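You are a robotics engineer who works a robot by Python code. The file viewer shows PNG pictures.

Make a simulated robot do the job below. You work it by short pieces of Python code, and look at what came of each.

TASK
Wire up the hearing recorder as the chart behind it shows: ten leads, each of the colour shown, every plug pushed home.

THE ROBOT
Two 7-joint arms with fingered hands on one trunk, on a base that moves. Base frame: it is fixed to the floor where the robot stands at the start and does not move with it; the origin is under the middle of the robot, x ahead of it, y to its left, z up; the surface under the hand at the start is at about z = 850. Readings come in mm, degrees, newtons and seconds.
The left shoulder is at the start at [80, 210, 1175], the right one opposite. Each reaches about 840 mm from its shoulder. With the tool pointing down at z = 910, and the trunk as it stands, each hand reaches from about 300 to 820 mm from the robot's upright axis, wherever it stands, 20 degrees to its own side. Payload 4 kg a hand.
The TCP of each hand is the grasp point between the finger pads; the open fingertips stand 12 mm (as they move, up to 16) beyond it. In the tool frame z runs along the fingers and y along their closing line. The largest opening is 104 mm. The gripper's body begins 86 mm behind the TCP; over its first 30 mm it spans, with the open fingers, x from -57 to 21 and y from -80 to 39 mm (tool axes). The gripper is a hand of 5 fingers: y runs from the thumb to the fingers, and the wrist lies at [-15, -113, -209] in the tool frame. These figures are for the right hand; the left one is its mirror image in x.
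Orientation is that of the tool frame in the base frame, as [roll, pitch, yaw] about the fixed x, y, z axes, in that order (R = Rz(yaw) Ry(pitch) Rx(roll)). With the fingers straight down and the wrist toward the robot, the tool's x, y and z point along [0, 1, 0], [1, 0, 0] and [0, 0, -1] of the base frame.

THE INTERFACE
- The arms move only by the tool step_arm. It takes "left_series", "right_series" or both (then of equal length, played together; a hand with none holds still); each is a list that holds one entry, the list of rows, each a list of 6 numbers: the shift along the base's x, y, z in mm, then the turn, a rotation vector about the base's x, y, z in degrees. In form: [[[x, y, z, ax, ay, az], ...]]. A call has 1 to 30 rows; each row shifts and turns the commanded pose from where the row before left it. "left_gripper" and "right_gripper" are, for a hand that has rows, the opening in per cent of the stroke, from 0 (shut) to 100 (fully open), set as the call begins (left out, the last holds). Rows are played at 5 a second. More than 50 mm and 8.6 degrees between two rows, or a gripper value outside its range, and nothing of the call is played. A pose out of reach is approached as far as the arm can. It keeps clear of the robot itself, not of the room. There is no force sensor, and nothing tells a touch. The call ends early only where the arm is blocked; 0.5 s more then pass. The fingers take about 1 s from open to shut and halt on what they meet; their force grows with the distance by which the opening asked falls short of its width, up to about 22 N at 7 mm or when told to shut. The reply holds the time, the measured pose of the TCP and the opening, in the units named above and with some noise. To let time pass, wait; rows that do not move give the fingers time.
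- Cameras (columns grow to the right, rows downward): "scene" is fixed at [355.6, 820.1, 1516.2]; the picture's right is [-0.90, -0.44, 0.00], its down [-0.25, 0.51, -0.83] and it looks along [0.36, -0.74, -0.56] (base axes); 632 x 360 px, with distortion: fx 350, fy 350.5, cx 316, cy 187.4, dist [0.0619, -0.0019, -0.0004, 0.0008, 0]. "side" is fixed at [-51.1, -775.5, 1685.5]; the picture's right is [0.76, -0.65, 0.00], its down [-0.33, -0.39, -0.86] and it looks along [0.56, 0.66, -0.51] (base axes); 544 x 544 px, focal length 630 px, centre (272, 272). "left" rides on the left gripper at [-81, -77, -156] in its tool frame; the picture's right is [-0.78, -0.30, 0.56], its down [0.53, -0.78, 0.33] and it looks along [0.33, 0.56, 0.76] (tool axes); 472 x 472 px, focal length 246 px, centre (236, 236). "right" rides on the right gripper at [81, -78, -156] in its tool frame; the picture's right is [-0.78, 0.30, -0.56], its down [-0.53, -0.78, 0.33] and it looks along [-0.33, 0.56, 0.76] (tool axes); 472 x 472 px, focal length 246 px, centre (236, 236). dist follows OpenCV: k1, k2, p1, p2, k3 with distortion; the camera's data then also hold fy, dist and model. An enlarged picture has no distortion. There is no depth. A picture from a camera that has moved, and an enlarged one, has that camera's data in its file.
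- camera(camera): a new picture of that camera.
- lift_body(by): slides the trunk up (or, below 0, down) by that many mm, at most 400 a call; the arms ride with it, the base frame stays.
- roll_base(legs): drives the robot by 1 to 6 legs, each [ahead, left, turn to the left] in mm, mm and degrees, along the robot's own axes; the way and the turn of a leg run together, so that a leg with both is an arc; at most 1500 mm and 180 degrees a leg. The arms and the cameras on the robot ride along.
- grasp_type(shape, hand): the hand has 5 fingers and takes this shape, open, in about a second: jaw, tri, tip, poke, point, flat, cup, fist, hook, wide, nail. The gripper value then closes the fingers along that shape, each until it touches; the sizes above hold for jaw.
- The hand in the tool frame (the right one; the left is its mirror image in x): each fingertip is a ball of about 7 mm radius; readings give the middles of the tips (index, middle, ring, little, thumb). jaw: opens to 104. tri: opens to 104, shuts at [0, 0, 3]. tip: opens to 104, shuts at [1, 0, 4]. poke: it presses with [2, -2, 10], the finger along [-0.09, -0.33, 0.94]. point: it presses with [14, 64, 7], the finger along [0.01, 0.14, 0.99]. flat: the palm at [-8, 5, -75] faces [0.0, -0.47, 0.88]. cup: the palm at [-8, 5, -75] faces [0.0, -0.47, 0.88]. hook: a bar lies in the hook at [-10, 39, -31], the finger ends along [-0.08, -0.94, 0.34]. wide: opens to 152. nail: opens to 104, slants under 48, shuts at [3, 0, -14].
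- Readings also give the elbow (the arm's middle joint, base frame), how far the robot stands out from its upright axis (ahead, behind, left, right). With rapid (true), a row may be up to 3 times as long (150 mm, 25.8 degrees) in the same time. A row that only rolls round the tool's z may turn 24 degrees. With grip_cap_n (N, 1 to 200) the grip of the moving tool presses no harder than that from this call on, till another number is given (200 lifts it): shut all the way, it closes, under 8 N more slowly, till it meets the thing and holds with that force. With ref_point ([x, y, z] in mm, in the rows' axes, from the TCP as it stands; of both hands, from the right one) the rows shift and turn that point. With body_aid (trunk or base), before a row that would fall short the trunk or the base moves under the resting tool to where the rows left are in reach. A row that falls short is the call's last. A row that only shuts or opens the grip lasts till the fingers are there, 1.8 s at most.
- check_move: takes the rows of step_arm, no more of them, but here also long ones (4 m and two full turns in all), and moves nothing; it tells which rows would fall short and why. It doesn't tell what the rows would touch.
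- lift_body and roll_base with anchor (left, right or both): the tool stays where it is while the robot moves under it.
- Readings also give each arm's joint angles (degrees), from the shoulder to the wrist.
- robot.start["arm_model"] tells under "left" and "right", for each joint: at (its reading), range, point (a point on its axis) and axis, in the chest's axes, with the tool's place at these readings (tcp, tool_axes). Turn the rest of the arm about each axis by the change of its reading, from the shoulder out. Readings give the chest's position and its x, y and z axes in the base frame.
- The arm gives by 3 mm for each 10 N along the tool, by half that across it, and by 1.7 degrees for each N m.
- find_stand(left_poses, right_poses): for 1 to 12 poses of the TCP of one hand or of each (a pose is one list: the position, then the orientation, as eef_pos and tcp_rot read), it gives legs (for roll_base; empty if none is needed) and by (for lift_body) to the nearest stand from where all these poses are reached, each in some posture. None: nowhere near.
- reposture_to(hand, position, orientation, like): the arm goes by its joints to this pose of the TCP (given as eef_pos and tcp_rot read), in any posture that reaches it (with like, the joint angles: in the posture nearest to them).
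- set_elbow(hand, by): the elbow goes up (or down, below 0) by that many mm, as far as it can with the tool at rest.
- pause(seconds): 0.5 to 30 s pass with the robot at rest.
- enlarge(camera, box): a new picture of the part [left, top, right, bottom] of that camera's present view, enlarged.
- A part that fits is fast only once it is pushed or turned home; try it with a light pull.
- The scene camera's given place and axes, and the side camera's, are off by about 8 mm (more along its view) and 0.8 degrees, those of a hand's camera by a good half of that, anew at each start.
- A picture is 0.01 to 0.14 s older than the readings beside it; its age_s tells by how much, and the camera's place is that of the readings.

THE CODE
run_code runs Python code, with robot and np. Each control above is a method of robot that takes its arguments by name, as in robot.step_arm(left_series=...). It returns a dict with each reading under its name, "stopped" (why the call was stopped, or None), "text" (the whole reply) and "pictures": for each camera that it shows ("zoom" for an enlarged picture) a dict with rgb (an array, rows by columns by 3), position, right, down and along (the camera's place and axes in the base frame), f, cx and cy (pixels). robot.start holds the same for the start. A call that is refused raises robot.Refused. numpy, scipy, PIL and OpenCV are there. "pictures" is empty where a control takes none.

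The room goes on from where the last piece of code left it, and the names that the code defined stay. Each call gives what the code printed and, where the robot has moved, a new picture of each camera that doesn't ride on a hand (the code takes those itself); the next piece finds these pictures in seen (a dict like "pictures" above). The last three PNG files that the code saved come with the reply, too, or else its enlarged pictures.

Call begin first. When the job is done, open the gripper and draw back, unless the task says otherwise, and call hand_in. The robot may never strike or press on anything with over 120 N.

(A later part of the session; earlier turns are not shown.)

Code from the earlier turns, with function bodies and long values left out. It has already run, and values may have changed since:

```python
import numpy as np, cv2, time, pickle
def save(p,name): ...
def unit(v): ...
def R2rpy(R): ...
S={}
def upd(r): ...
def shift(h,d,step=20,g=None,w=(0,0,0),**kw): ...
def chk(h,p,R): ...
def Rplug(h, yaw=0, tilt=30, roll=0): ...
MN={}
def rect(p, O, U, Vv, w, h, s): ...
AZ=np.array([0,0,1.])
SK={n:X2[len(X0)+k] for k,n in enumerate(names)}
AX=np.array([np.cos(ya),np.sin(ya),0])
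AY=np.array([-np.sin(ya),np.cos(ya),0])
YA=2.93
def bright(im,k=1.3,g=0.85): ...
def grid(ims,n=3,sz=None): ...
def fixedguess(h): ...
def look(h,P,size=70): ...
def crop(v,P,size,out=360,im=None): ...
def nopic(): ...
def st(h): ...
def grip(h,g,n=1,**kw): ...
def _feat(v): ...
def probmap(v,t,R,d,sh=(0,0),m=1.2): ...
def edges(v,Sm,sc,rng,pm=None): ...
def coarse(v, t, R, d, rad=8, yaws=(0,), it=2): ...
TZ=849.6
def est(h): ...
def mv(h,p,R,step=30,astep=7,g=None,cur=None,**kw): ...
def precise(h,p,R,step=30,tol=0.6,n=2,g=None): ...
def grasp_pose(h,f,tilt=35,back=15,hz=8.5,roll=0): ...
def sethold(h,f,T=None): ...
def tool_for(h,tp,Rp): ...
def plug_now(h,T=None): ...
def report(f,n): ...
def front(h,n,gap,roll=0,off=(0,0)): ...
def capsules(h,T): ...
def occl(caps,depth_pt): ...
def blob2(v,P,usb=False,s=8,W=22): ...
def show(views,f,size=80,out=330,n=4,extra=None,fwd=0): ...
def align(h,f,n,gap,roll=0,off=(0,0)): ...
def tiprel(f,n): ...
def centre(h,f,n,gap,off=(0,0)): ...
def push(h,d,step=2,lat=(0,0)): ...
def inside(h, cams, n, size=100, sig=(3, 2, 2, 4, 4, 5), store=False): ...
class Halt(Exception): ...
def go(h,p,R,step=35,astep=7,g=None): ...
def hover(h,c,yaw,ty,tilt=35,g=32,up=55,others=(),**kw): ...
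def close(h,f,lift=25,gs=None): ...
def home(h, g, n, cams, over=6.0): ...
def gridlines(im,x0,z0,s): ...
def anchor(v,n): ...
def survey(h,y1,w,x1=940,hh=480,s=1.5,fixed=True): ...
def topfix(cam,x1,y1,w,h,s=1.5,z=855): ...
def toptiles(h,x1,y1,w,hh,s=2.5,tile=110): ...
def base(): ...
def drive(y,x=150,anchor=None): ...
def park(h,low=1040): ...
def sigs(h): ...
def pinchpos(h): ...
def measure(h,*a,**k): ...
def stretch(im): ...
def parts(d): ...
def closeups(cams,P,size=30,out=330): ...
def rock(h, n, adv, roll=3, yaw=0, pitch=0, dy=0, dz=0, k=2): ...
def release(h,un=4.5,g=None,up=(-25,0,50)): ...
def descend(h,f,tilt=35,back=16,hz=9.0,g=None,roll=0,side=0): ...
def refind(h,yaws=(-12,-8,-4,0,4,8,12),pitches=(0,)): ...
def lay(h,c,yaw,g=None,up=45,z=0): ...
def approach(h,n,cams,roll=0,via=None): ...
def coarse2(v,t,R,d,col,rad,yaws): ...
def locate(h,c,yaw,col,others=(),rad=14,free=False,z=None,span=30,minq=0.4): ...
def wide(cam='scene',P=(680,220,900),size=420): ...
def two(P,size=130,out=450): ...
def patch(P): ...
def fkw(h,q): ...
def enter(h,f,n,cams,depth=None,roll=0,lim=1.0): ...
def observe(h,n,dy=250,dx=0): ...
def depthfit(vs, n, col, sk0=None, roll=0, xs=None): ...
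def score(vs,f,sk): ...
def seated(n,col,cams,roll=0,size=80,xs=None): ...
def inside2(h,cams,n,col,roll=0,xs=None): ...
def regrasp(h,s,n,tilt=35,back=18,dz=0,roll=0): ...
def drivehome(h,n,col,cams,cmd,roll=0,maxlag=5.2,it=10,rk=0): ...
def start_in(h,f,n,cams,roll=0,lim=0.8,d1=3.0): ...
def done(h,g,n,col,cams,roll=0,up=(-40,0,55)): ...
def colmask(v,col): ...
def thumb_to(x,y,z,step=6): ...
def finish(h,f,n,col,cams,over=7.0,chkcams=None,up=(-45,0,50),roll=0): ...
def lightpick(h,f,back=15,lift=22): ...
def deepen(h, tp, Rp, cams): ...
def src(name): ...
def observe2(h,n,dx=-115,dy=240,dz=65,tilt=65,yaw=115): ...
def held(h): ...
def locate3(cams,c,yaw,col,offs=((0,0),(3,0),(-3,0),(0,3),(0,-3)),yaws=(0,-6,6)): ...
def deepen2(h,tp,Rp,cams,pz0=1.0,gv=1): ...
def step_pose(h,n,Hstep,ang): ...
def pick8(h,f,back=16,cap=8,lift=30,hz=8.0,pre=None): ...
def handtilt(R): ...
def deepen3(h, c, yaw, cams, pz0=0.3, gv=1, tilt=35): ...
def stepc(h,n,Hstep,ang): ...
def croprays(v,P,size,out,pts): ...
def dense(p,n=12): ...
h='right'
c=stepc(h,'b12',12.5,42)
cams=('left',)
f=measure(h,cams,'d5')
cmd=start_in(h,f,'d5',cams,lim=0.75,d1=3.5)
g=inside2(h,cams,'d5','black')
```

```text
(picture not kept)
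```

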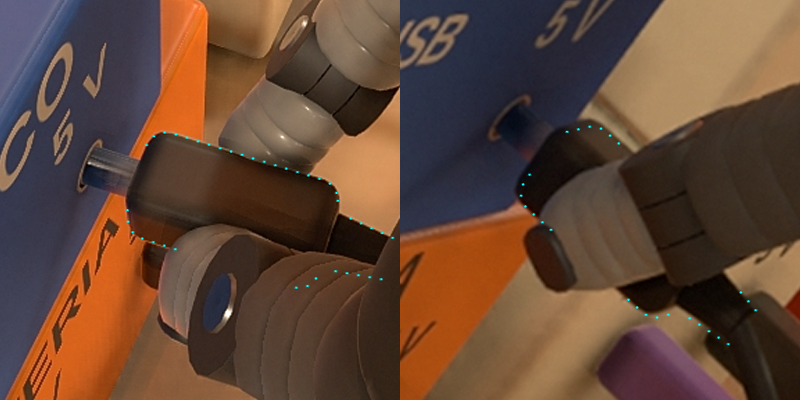

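```python
nopic()
g=drivehome(h,'d5','black',cams,cmd,rk=0,it=8); save(show(g['views'],g,55,400),'a.png')
```

```text
face [-6.7  -1.15  0.61] rpy [-2.51  0.58  3.04] hand [-7.02 -1.63  0.64] inl [0.21, 0.22] w 7.2
face [-6.18 -0.84  0.51] rpy [3.19 1.04 1.9 ] hand [-5.23 -0.59  0.95] inl [0.31, 0.07] w 7.2
face [-4.79 -1.03  0.5 ] rpy [ 3.45 -0.49  2.41] hand [-3.39 -0.9   0.32] inl [0.32, 0.06] w 6.8
face [-0.92 -0.57  0.69] rpy [ 3.2  -0.95  0.21] hand [-0.16  0.13  0.24] inl [0.3, 0.08] w 6.8
face [ 0.62 -0.46  0.35] rpy [ 0.42 -0.49  1.14] hand [ 0.26 -0.25 -0.26] inl [0.13, 0.19] w 6.8
face [-1.09 -0.43  0.3 ] rpy [ 2.47  1.07 -0.21] hand [ 0.39 -0.14 -0.47] inl [0.28, 0.04] w 6.8
face [ 0.72 -0.29  0.32] rpy [0.57 0.15 0.86] hand [ 0.38 -0.14 -0.47] inl [0.16, 0.18] w 6.8
face [-0.01 -0.18  0.15] rpy [ 4.58  1.18 -0.54] hand [ 1.4   0.47 -0.02] inl [0.26, 0.12] w 6.8
lag 4.7
at 1812 s; pictures: scene, side, a.png
```

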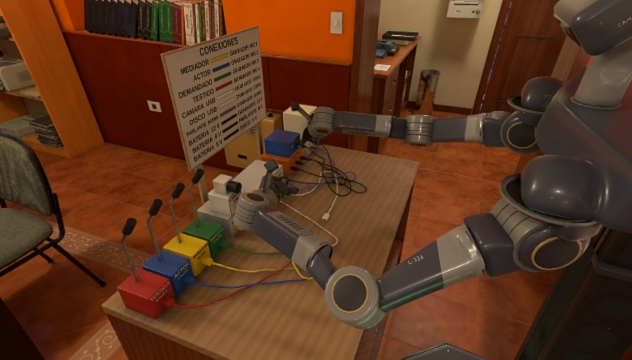

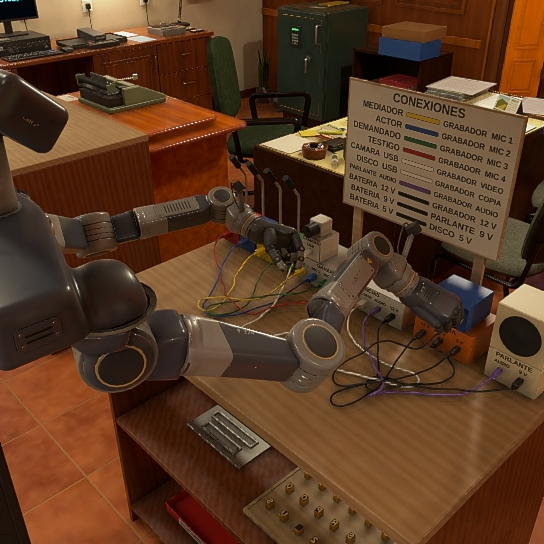

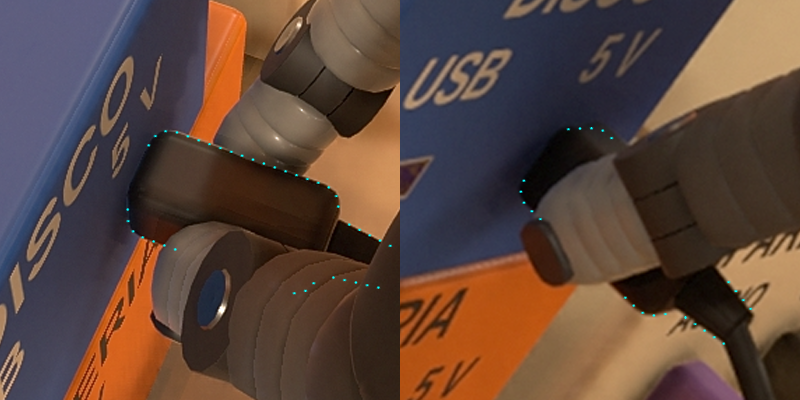

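```python
nopic()
c0=g['cmd']; push(h,1.2,step=1); g=inside2(h,cams,'d5','black'); g['cmd']=c0+1.2
s=done(h,g,'d5','black',('left','side'),up=(-70,0,70))
shift(h,[-90,-40,30],step=30); shift('left',[-70,90,50],step=30)
save(topfix('side',980,150,520,420,1.8),'b.png')
```

```text
face [-0.85 -0.05  0.51] rpy [ 4.7   2.99 -1.46] hand [ 1.29  0.48 -0.07] inl [0.27, 0.06] w 6.8
d5 face rel [ 0.53 -0.41  0.01] rpy [-3.77  0.16  0.17] inl [0.56, 0.55]
at 1822 s; pictures: scene, side, a.png, b.png
```

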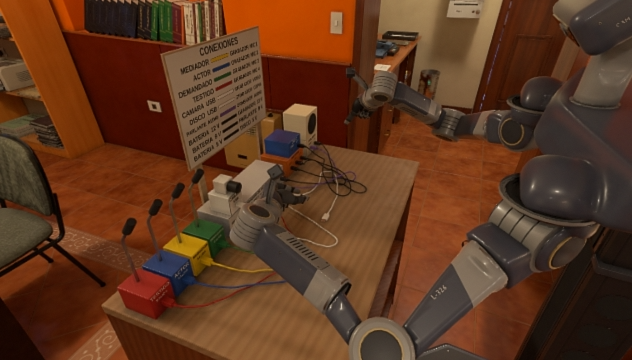

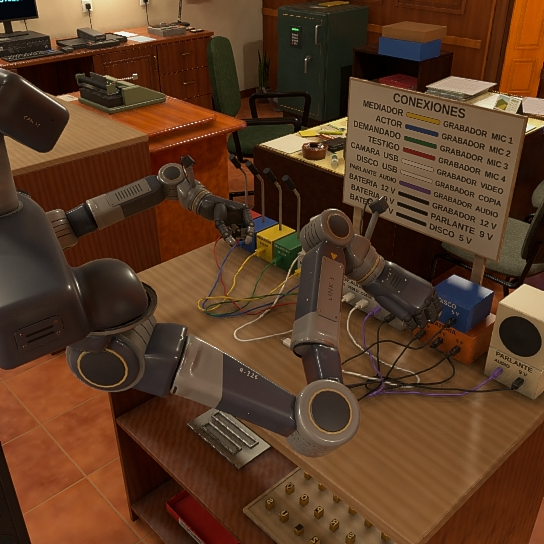

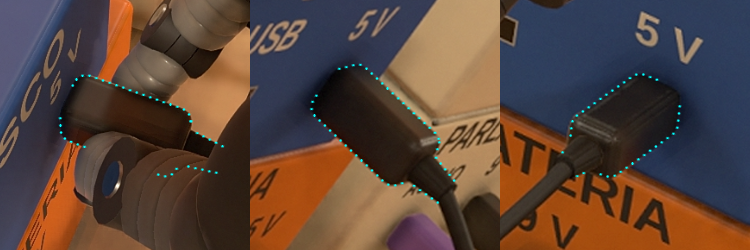

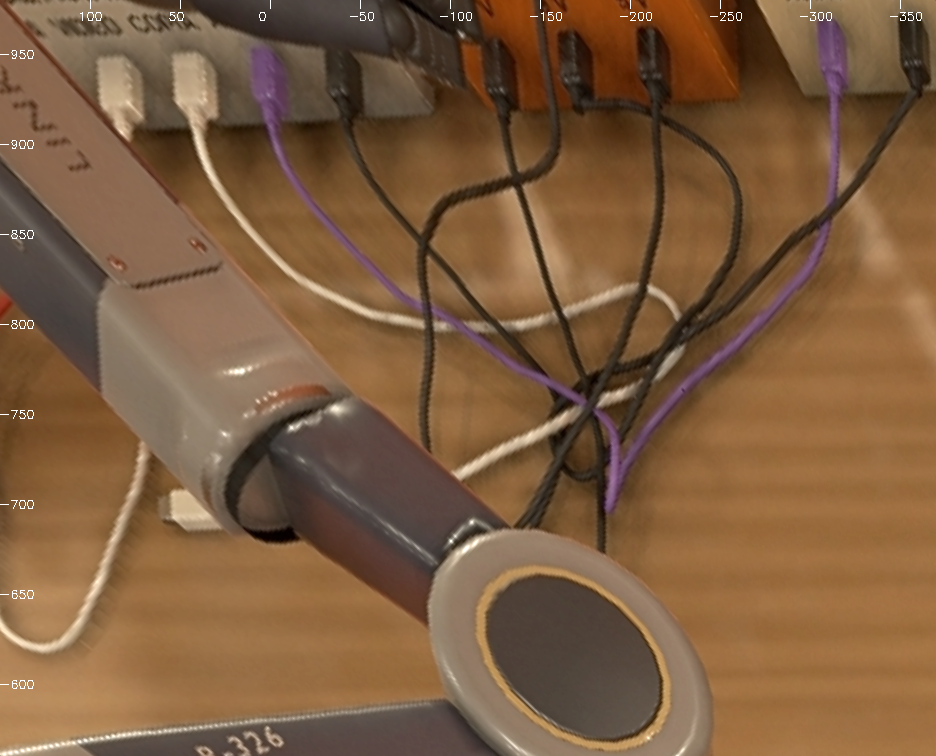

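```python
nopic()
open('NOTES.txt','a').write('d5 home; todo W2b->dusb, final check\n')
shift('left',[-20,60,20],step=30)
drive(170,x=150)
go(h,[700,-30,1000],Rplug(h,70,35),step=30)
R=Rplug(h,91,35); d_=unit(R@MN[h][0]); go(h,np.array([698,37,TZ+8])+d_*55/d_[2],R,g=29); upd(robot.pause(seconds=0.8))
f=locate3((h,),(698,37),91,'white'); save(show(f['views'],f,110,450),'a.png'); st(h); st('left')
```

```text
base [148.2 170.2  -0.1]
plug [697.4   38.56 854.67] rpy [-0.11  0.07 92.42] inl [0.88]
right [672.   28.9 911.4] q [62, 46, -74, 101, 59, -61, 35] elbow [314, -236, 966] armz 168 w 30.9
left [ 676.5  344.1 1062.6] q [55, 67, -63, 71, 124, -77, 6] elbow [369, 615, 1048] armz 217 w 18.9
at 1829 s; pictures: scene, side, a.png
```

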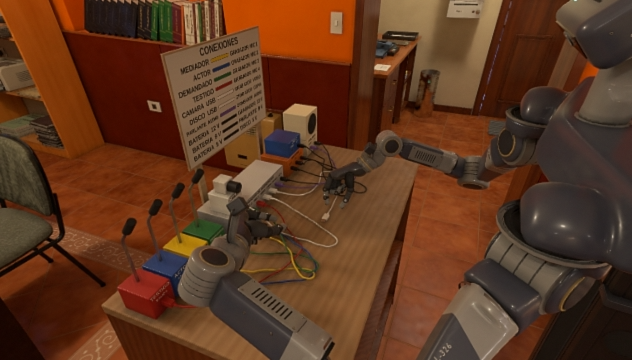

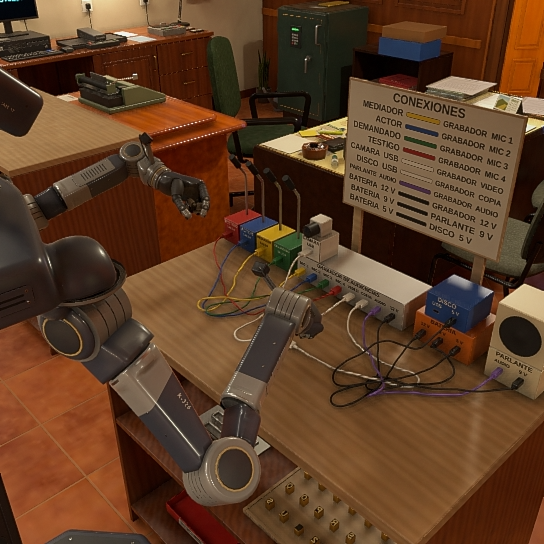

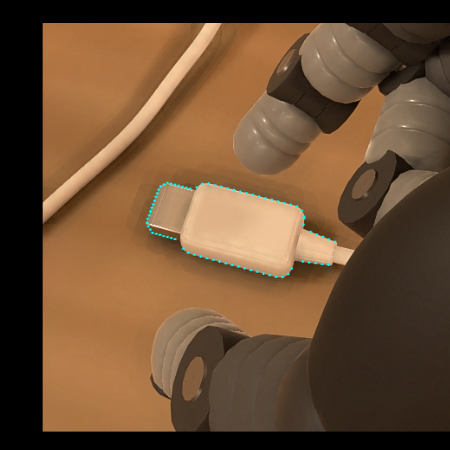

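```python
nopic()
descend(h,f,hz=8.2,back=14.5); grip(h,20); grip(h,5,4,grip_cap_n=6); sethold(h,f,est(h))
shift(h,[0,0,30],step=5); upd(robot.pause(seconds=0.5)); print('w',S[h+'_gripper_width']); held(h)
f=refind(h,yaws=(-6,-3,0,3,6),pitches=(0,-6)); print(pinchpos(h)); save(show(f['views'],f,70,330),'b.png')
go(h,[730,20,905],Rplug(h,70,35),step=8,astep=4); go(h,[800,-10,915],Rplug(h,30,35),step=10,astep=4); held(h)
go(h,SK['raudio']+[-42,-2,38],Rplug(h,YA,35),step=10,astep=4); upd(robot.pause(seconds=0.5)); held(h)
f=refind(h,yaws=(-6,-3,0,3,6),pitches=(0,-6,-12)); f=measure(h,('left','side'),sig=(2,2,2,3,4,5)); print(R2rpy(f['R']),S[h+'_gripper_width']); save(show(f['views'],f,80,330),'a.png'); st(h)
```

```text
down err [-0.06  0.54 -1.27]
w 17.6
refind [ 0.02  0.25 -0.1 ] [-0.04  0.   -0.66] [0.58]
[-16.3   -1.32   4.41]
refind [0.13 0.2  0.16] [ 0.07 -2.13  0.71] [0.61]
moved in hand [ 0.06 -0.14 -0.43] [-0.58 -4.09  1.82] inl [0.6, 0.06, 0.0] sd [0.28 0.37 0.57 2.74 1.71 0.88] anch []
  pinch in plug [-15.95  -0.72   6.43]
[-0.7  -6.21  4.69] 17.0
right [875.5 -23.8 918.8] q [6, 63, -52, 50, -4, -89, 128] elbow [488, -84, 1028] armz 178 w 17.0
at 1844 s; pictures: scene, side, b.png, a.png
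```

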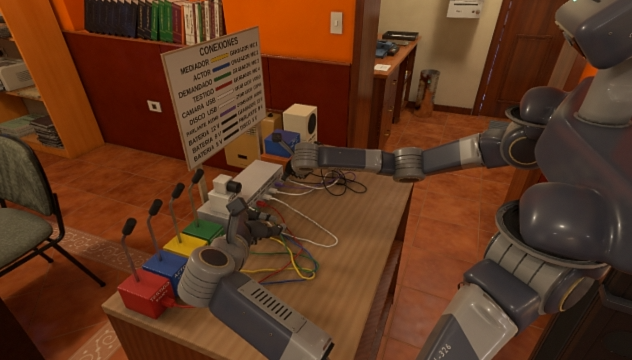

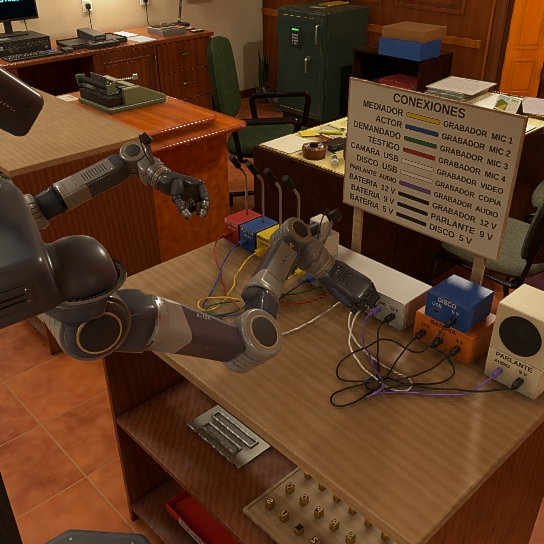

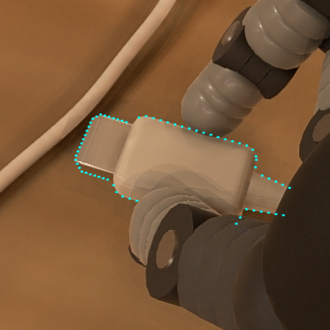

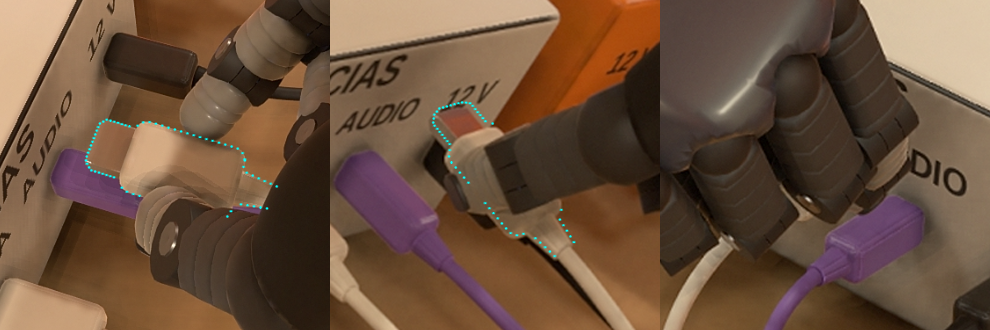

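```python
nopic()
observe2('left','raudio',dx=-165,dy=300,dz=100)
c=stepc(h,'raudio',12.0,45)
go(h,c+[-14,-8,24],Rplug(h,YA+45,37),step=8,astep=4)
f=deepen3(h,c+AX*0.3,YA+45,('left',),tilt=38,pz0=-0.5,gv=5); print(S[h+'_gripper_width'])
```

```text
left [752.3 275.6 981.3] q [37, 64, -64, 50, 123, -70, -7] elbow [434, 555, 1036] armz 186 w 18.9
pinch from panel 24.3
refind [ 0.29 -0.96  0.12] [-0.01  0.33 -2.85] [0.58]
moved in hand [ 0.14 -0.33 -1.27] [-3.56  0.57  0.15] inl [0.48, 0.38] sd [0.25 0.32 0.33 0.92 0.71 0.51] anch []
  pinch in plug [-16.49  -0.66   7.29]
pitch -8.1 pinch 7.3 move [ 0.8   0.88 -3.96]
refind [-1.23 -0.48  0.12] [ 0.07 -1.43 -1.26] [0.64]
moved in hand [ 0.74 -0.68 -1.58] [-1.63 -0.46  0.12] inl [0.48, 0.58] sd [0.22 0.3  0.31 0.93 0.59 0.49] anch []
  pinch in plug [-17.75  -1.     3.8 ]
resting rpy [-1.55 -1.89 46.79]
refind [-1.18 -0.48  0.15] [ 0.   -0.15  0.99] [0.46]
moved in hand [ 0.56 -0.09 -0.02] [ 1.75 -2.51  1.02] inl [0.42, 0.46] sd [0.24 0.3  0.32 0.95 0.53 0.48] anch []
  pinch in plug [-18.06   0.46   0.66]
[ 0.21 -4.45 48.96] hand tilt 37.881663525063
13.8
at 1861 s; pictures: scene, side, a.png
```

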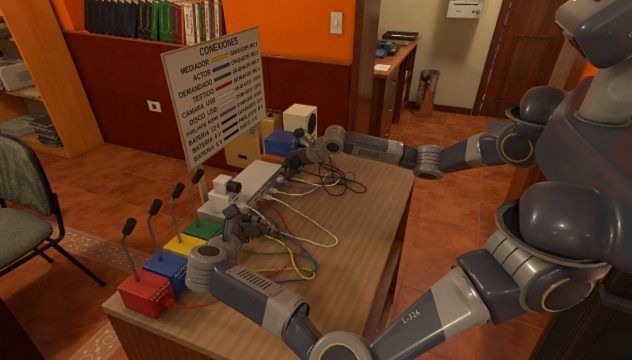

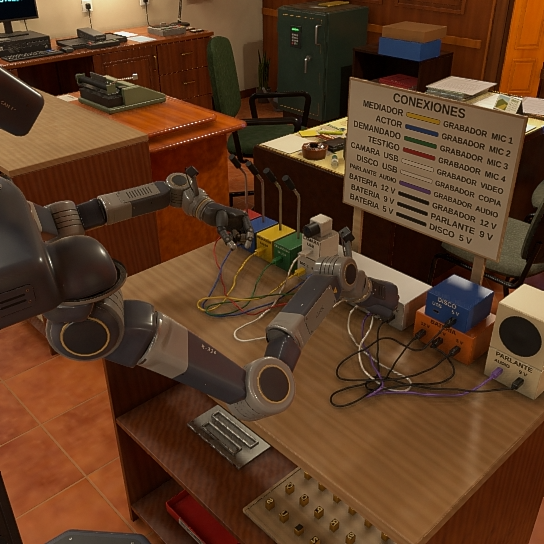

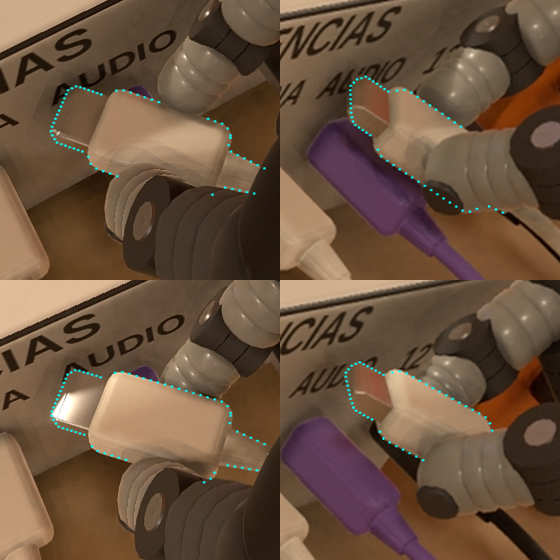

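```python
nopic()
shift(h,[-30,-10,30],step=12)
go(h,[845,-110,970],Rplug(h,10,34),step=15,astep=5)
go(h,*front(h,'dusb',36,0,(6,14)),step=12,astep=5)
observe2('left','dusb',dx=-135,dy=300,dz=55)
cams=('left',)
f=approach(h,'dusb',cams); save(show(f['views'],f,70,420),'a.png')
```

```text
left [790.  132.6 998.2] q [16, 68, -62, 42, 120, -58, -1] elbow [489, 475, 1057] armz 207 w 18.9
refind [0.03 0.52 0.23] [ 0.09 -1.12 -1.06] [0.5]
moved in hand [-0.22 -0.01  1.96] [ 0.03  2.26 -0.93] inl [0.57, 0.07] sd [0.18 0.2  0.3  0.95 1.   0.65] anch [[0.7, -0.0], [-0.2, 0.7]]
  tip rel [-7.92 -0.13  1.59] face rel [-16.81   0.02   1.93] rpy rel [ 0.05  2.16 -0.98]
  pinch in plug [-17.79  -0.67  -1.88]
moved in hand [-0.51  0.27  1.43] [ 0.23 -2.72  0.73] inl [0.6, 0.25] sd [0.14 0.18 0.21 0.9  0.81 0.54] anch [[0.6, 0.2], [-0.2, 0.2]]
  tip rel [-6.02  1.09  2.89] face rel [-14.91   0.96   2.46] rpy rel [ 0.17 -2.74  0.79]
  pinch in plug [-17.43  -0.73  -2.48]
right [ 890.6 -169.2  944.5] q [24, 66, -51, 52, 7, -78, 112] elbow [468, -165, 1041] armz 191 w 16.8
at 1873 s; pictures: scene, side, a.png
```

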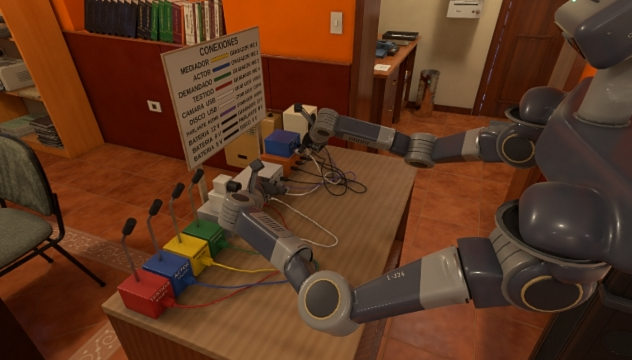

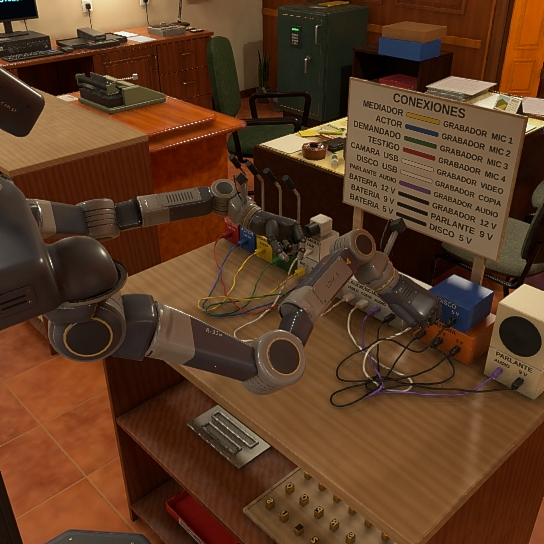

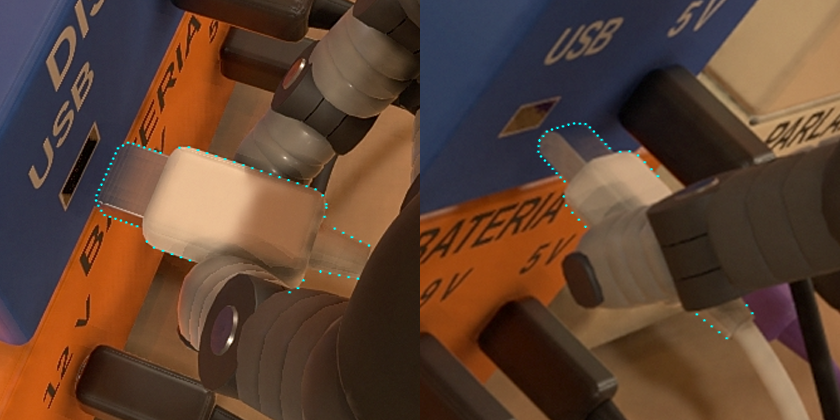

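```python
nopic()
align(h,f,'dusb',5); f=measure(h,cams,'dusb'); save(show(f['views'],f,60,330),'b.png')
cmd=start_in(h,f,'dusb',cams,lim=0.7)
g=inside2(h,cams,'dusb','white'); save(show(g['views'],g,55,400),'a.png')
```

```text
moved in hand [ 0.35 -0.09 -0.95] [ 0.13 -0.36  0.19] inl [0.59, 0.38] sd [0.14 0.18 0.19 0.74 0.65 0.48] anch [[0.5, 0.6], [-0.1, -0.2]]
  tip rel [-4.62  0.31 -1.49] face rel [-13.52   0.29  -1.57] rpy rel [-0.02 -0.49  0.15]
  pinch in plug [-17.78  -0.58  -1.42]
  no anchor left [12.2  6.2]
moved in hand [0.69 0.06 0.18] [ 0.21  0.13 -0.06] inl [0.52, 0.25] sd [0.16 0.19 0.2  0.76 0.64 0.57] anch [[0.2, -0.1], None]
  tip rel [-1.56  0.18  0.57] face rel [-10.46   0.16   0.51] rpy rel [ 0.11 -0.38  0.1 ]
  pinch in plug [-18.47  -0.66  -1.63]
moved in hand [-1.31 -0.05  0.01] [-0.17 -1.5   0.09] inl [0.39, 0.22] w 15.0 hand says face [-6.41 -0.79  0.12]
  tip rel [ 1.18 -0.81  0.42] face rel [-7.71 -0.85  0.12] rpy rel [-0.05 -1.88  0.26]
face [-7.78 -0.65  0.22] rpy [ 0.78 -2.05  0.63] hand [-6.41 -0.79  0.12] inl [0.31, 0.12] w 15.0
at 1877 s; pictures: scene, side, b.png, a.png
```

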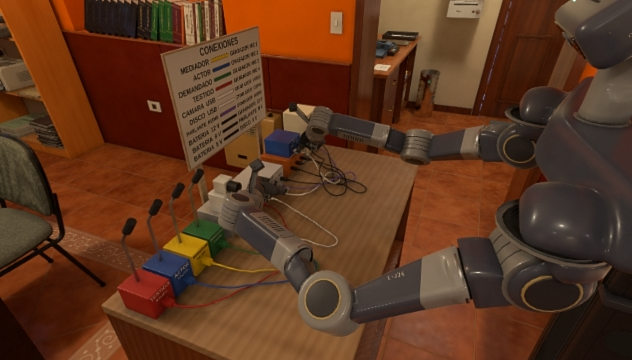

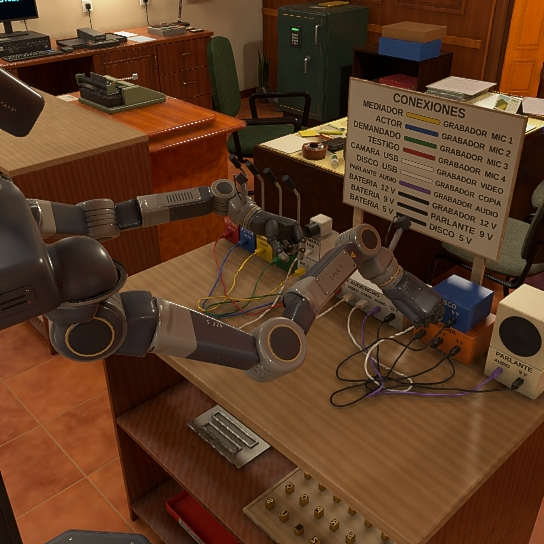

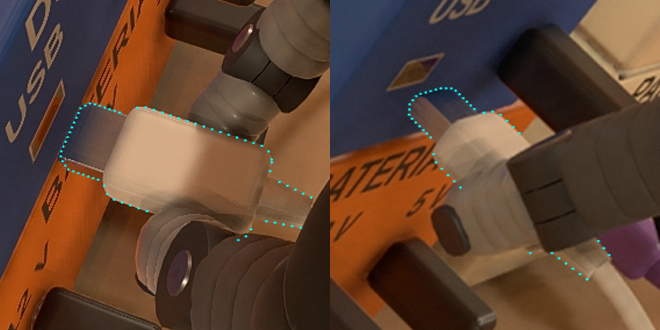

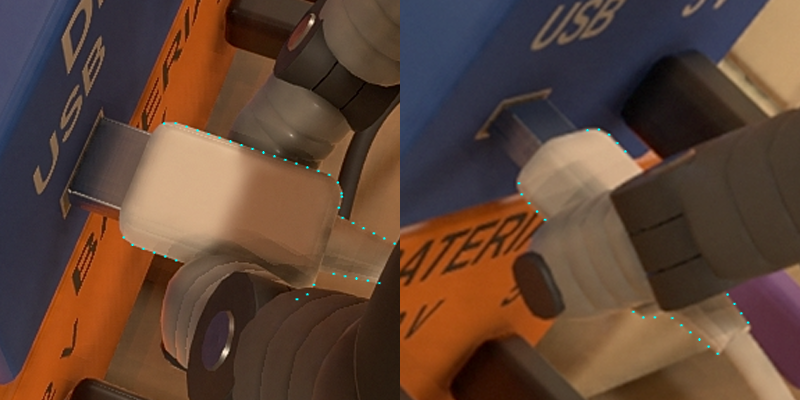

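```python
nopic()
g=drivehome(h,'dusb','white',cams,cmd,rk=2,it=7); save(show(g['views'],g,55,400),'a.png')
```

```text
face [-7.73 -0.67  0.13] rpy [ 0.85 -0.36 -0.03] hand [-6.41 -0.79  0.12] inl [0.32, 0.12] w 15.0
face [-6.48 -0.56  0.08] rpy [ 0.05 -0.97  4.06] hand [-4.49 -1.73 -0.79] inl [0.27, 0.12] w 13.8
face [-4.44 -0.34  0.16] rpy [ 0.01 -1.24  3.21] hand [-2.54 -0.89 -0.35] inl [0.27, 0.11] w 14.2
face [-0.62 -0.09  0.23] rpy [ 1.86 -0.11 -0.05] hand [ 0.78  0.06 -0.66] inl [0.27, 0.09] w 14.2
face [ 0.09 -0.29  0.18] rpy [ 1.93 -0.31  0.03] hand [1.77 0.21 0.54] inl [0.27, 0.11] w 14.2
face [ 0.2  -0.22  0.21] rpy [ 2.11  1.67 -0.85] hand [2.29 0.25 0.21] inl [0.27, 0.12] w 14.2
lag 4.7
at 1887 s; pictures: scene, side, a.png
```

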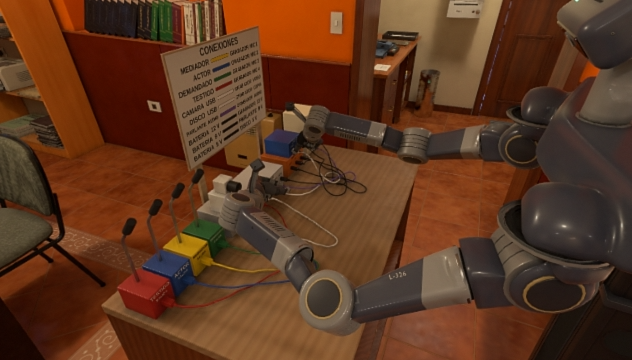

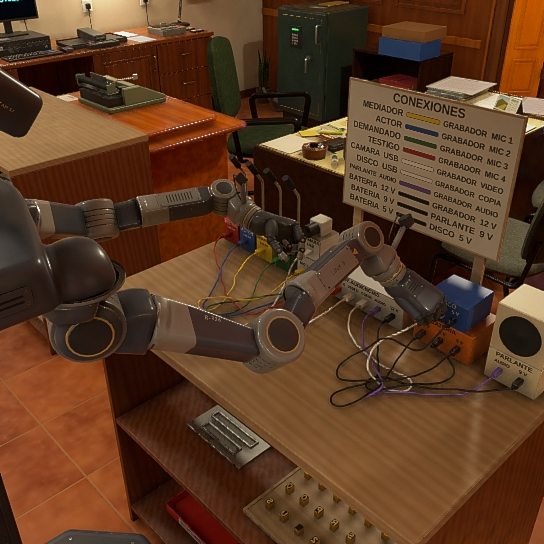

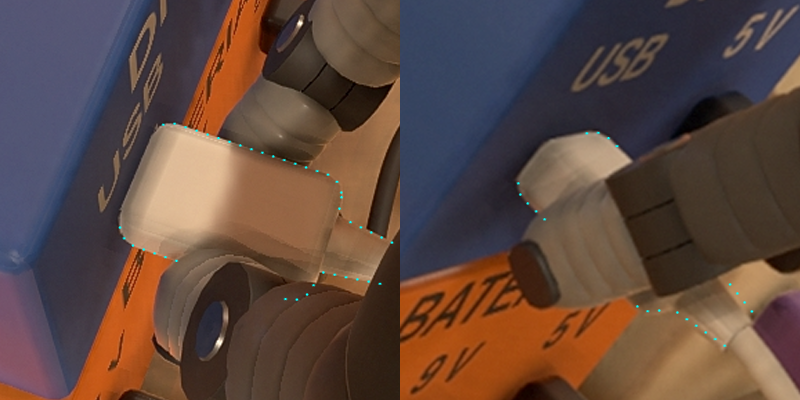

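```python
nopic()
s=done(h,g,'dusb','white',('left','side'),up=(-60,0,75))
open('NOTES.txt','a').write('dusb home; todo final check\n')
shift('left',[-70,70,60],step=30); st('left'); st('right')
```

```text
dusb face rel [ 1.01 -0.05  0.44] rpy [ 2.74 -0.   -0.17] inl [0.44, 0.37]
left [ 720.4  202.9 1057.6] q [38, 69, -67, 70, 119, -59, 13] elbow [437, 564, 1059] armz 209 w 18.9
right [ 844.5 -169.7 1031.9] q [28, 71, -47, 66, 10, -96, 106] elbow [473, -184, 1063] armz 213 w 27.2
at 1894 s; pictures: scene, side, a.png
```

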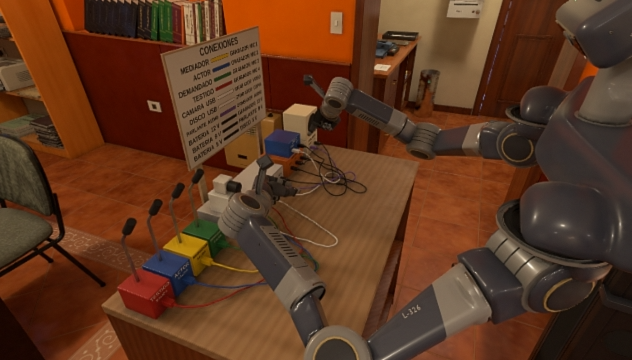

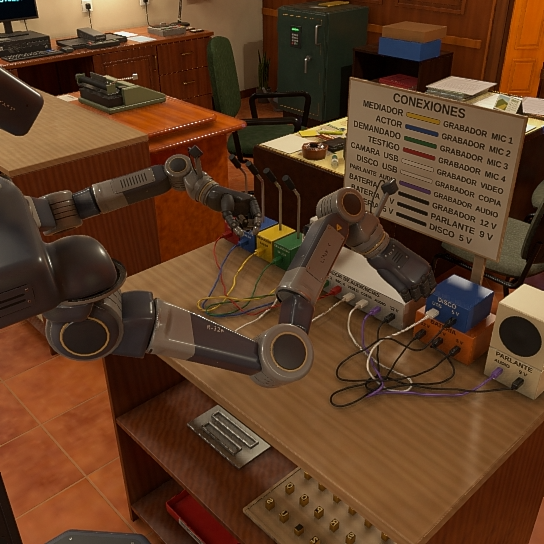

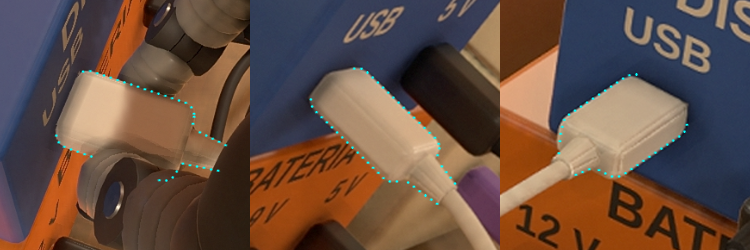

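```python
nopic()
def ray(v,uv):
    uv=np.array(uv,float)
    if 'dist' in v and v.get('dist') is not None:
        K=np.array([[v['f'],0,v['cx']],[0,v.get('fy',v['f']),v['cy']],[0,0,1.]]); x=cv2.undistortPoints(uv.reshape(1,1,2),K,np.array(v['dist'],float))[0,0]
    else: x=(uv-[v['cx'],v['cy']])/v['f']
    return np.array(v['position']),unit(np.array(v['along'])+x[0]*np.array(v['right'])+x[1]*np.array(v['down']))
sc_,sd_=fixedguess('scene'),fixedguess('side')
for a,b in zip([(129,225),(156,207),(178,190),(198,176)],[(235,160),(252,167),(270,175),(290,183)]):
    o1,d1=ray(sc_,a); o2,d2=ray(sd_,b); s_=np.linalg.lstsq(np.c_[d1,-d2],o2-o1,rcond=None)[0]; print((o1+s_[0]*d1+o2+s_[1]*d2)/2, np.linalg.norm(o1+s_[0]*d1-o2-s_[1]*d2))
def overlook(h,y,front_=10,z=1000,tilt=16):
    R=Rplug(h,YA,tilt); off=R@np.array([81 if h=='right' else -81,-78,-156.]); P=SK['video']+AY*((y-SK['video'][1])/AY[1])-AX*front_
    p=np.array([P[0]-off[0],P[1]-off[1],z]); go(h,p,R,step=25,g=10); upd(robot.pause(seconds=0.6)); return p
def gaps(h,ns,size=46,out=300):
    ims=[]
    for n in ns:
        P=SK[n]-AX*12; v=look(h,P,size+14); im=bright(rect(v,P+AX*size/2+AY*size/2,-AY,-AX,out,out,out/size)).copy(); cv2.putText(im,n,(5,290),0,0.6,(0,255,255),2); ims.append(im)
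    return ims
ims=[]
print(overlook('right',-30)); ims+=gaps('right',['video','copia','raudio','r12'])
print(overlook('right',-188)); ims+=gaps('right',['b12','dusb','b9','d5','b5'])
save(grid(ims,3),'a.png'); st('right')
```

```text
[ 913.76  502.51 1091.51] 0.616479622887582
[ 916.65  434.71 1089.7 ] 2.6283948117862437
[ 921.12  366.33 1088.5 ] 0.7848164622009283
[ 926.01  296.36 1086.51] 0.6559632656376269
[ 876.76 -110.19 1000.  ]
[ 884.84 -268.19 1000.  ]
right [ 885.  -269.1 1000.4] q [19, 86, -47, 19, 12, -80, 88] elbow [505, -148, 1139] armz 289 w 8.2
at 1899 s; pictures: scene, side, a.png
```

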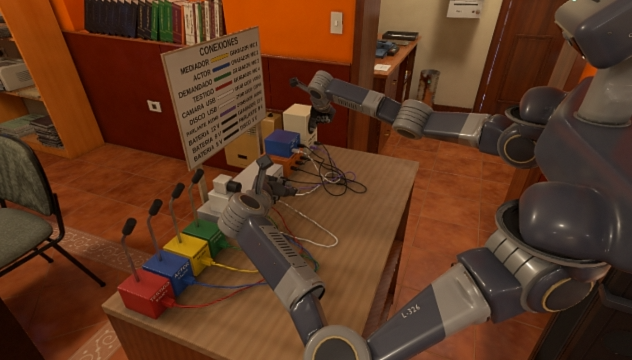

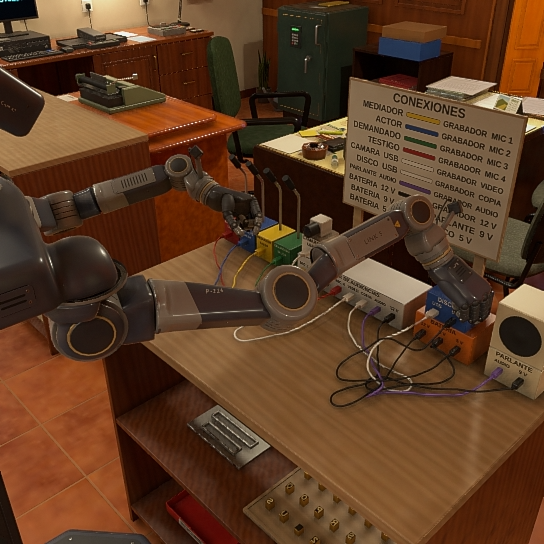

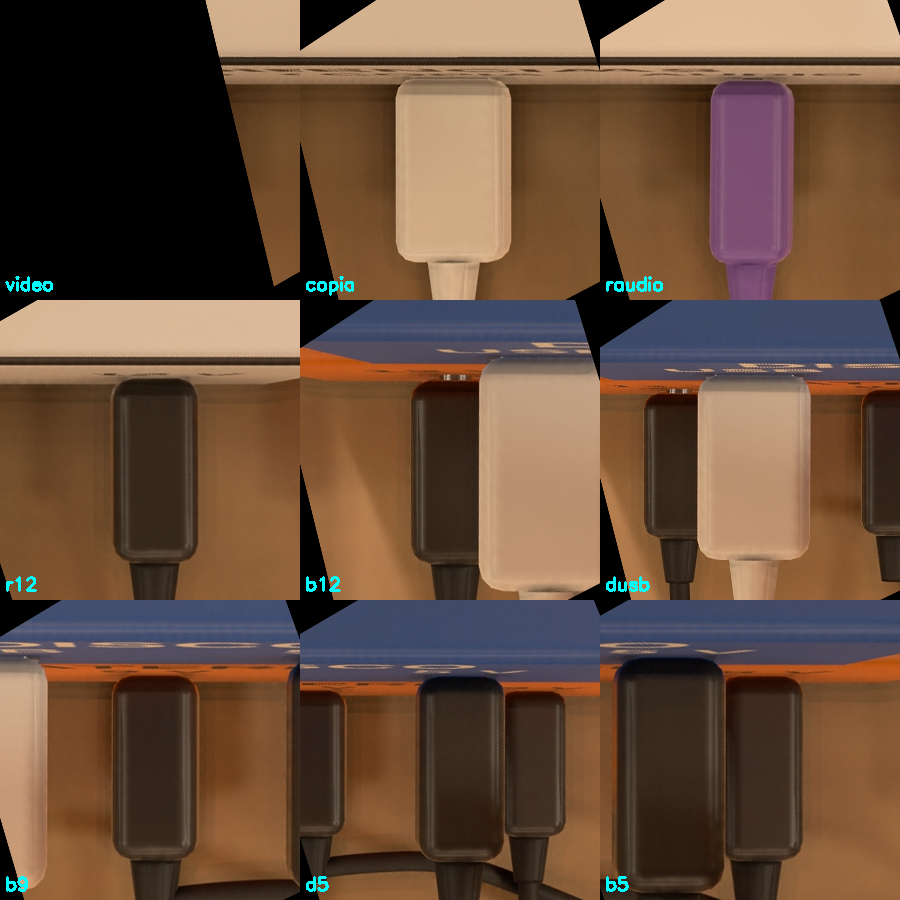

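```python
nopic()
def gaps(h,ns,size=22,out=330):
    ims=[]
    for n in ns:
        P=SK[n]-AX*3; v=look(h,P,40); k=out/size; im=bright(rect(v,P+AX*size*0.3+AY*size/2,-AY,-AX,out,int(out*0.6),k)).copy(); cv2.putText(im,n,(5,int(out*0.6)-8),0,0.6,(0,255,255),2); ims.append(im)
    return ims
G={}
def G_(h,ns):
    for n,im in zip(ns,gaps(h,ns)): G[n]=im
G_('right',['b12','dusb','b9','d5','b5'])
overlook('right',10,z=960,front_=7); G_('right',['copia','raudio','r12'])
overlook('right',85,z=960,front_=7); G_('right',['video','mic4'])
save(grid([G[n] for n in ['mic4','video','copia','raudio','r12','b12','b9','b5','dusb','d5']],3),'a.png')
```

```text
at 1904 s; pictures: scene, side, a.png
```

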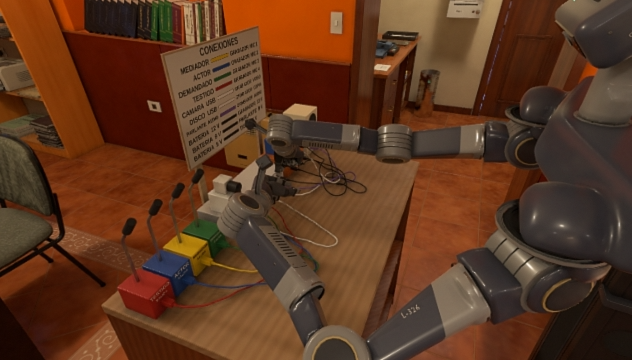

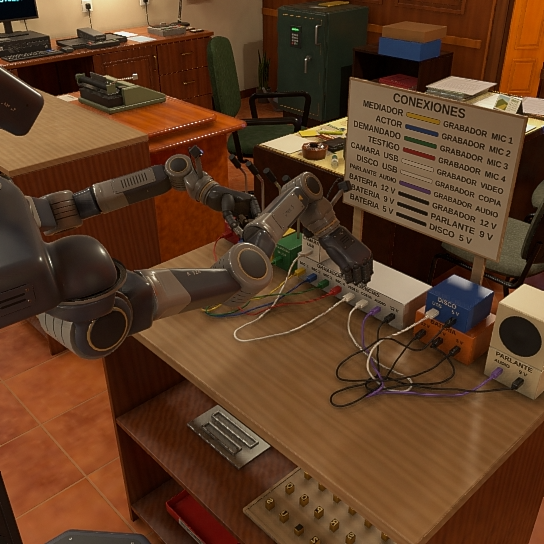

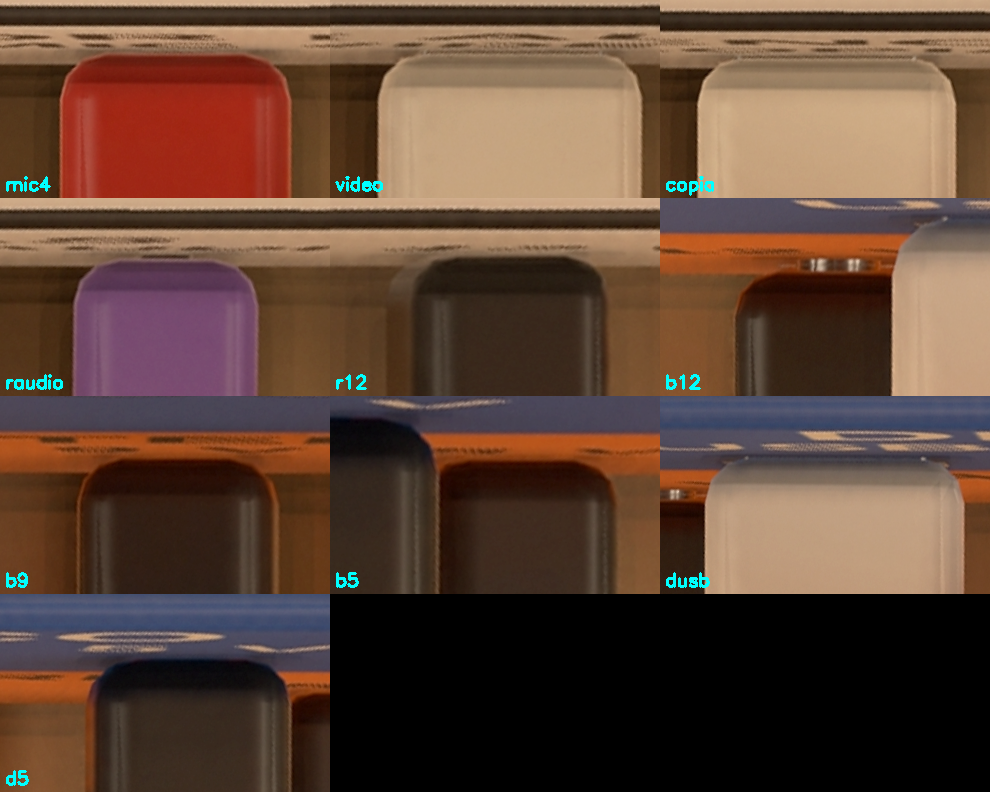

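```python
nopic()
go('right',[760,-60,1040],Rplug('right',20,30),step=30); go('right',[690,-330,1040],Rplug('right',70,50),step=35)
observe2('left','b12',dx=-165,dy=300,dz=100)
P=SK['b12']+[-55,-10,20]; vs=[look(k,P,220) for k in ('left','side','scene','right')]
save(grid([bright(crop(v,P,220,480)) for v in vs],2),'a.png'); st('right')
```

```text
left [759.3 155.1 981.3] q [25, 64, -66, 53, 120, -56, 1] elbow [467, 508, 1038] armz 188 w 18.9
right [ 691.1 -330.4 1036.8] q [68, 62, -28, 58, 80, -85, 6] elbow [316, -280, 1020] armz 243 w 8.2
at 1911 s; pictures: scene, side, a.png
```

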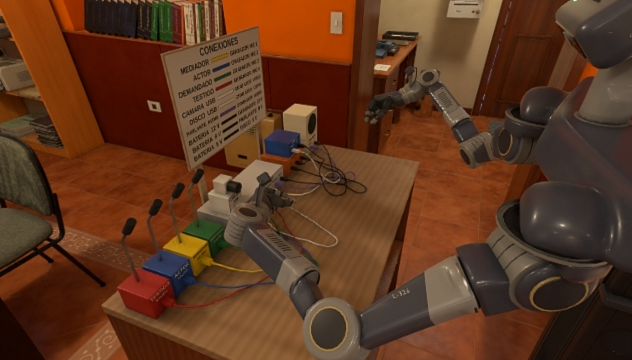

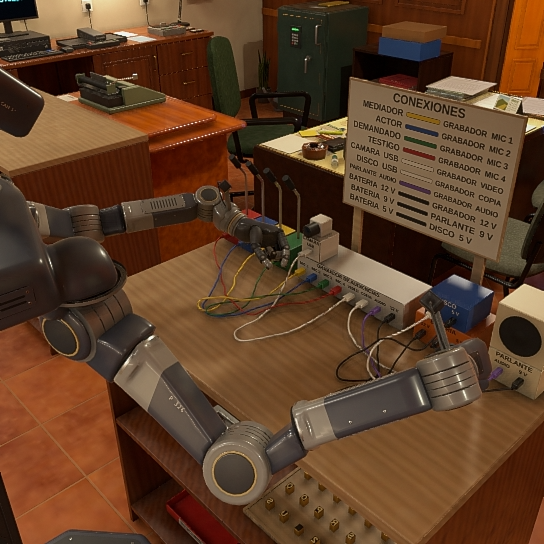

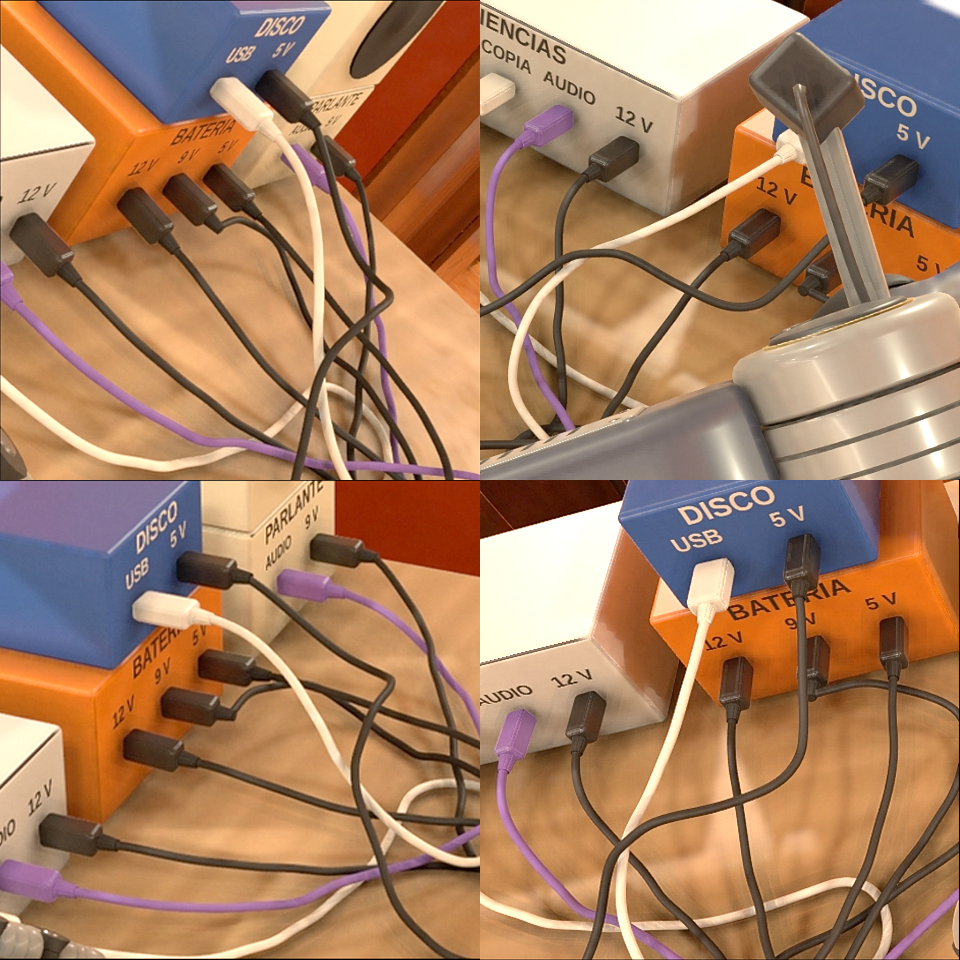

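```python
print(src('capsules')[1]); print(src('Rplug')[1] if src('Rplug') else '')
def clear(h,p,R,pts):
    caps=capsules(h,(p,R)); best=1e9
    for cp in caps:
        a,b,r=np.array(cp[0]),np.array(cp[1]),cp[2]
        for q in pts:
            t=np.clip((q-a)@(b-a)/max((b-a)@(b-a),1e-9),0,1); best=min(best,np.linalg.norm(a+t*(b-a)-q)-r)
    return round(best,1)
pts=[SK[n]-AX*x+AY*y+AZ*z for n in('dusb','d5') for x,w_ in((5,8),(28,8),(38,3)) for y in(-w_,0,w_) for z in(-5,)]
for tilt in(35,45,52):
    R=Rplug('right',YA,tilt); print(tilt,[clear('right',SK['b12']-AX*x+[0,0,z]-R@np.array([0,0,3.]),R,pts) for x,z in((12,0),(19,0),(19,12))], chk('right',SK['b12']-AX*12,R)['text'][:200].replace('\n',' '))
```

```text
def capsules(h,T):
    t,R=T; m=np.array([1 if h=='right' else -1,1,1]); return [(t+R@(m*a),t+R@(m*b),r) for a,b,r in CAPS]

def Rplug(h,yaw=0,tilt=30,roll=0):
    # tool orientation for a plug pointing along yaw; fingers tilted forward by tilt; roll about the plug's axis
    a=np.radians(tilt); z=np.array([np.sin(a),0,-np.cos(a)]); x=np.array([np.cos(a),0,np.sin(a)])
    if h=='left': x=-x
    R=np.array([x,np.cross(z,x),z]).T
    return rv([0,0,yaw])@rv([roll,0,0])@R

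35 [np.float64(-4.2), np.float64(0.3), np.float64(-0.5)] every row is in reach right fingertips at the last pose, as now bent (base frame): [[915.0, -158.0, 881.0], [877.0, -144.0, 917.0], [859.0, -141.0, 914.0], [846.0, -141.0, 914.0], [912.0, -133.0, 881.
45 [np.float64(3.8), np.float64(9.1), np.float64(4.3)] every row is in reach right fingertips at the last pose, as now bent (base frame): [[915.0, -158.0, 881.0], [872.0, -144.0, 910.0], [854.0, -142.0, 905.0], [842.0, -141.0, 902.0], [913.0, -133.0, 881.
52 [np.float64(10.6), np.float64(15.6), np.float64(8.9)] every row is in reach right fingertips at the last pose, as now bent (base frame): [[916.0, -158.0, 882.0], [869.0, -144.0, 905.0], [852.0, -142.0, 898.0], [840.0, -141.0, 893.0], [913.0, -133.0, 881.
at 1911 s; pictures: scene, side
```

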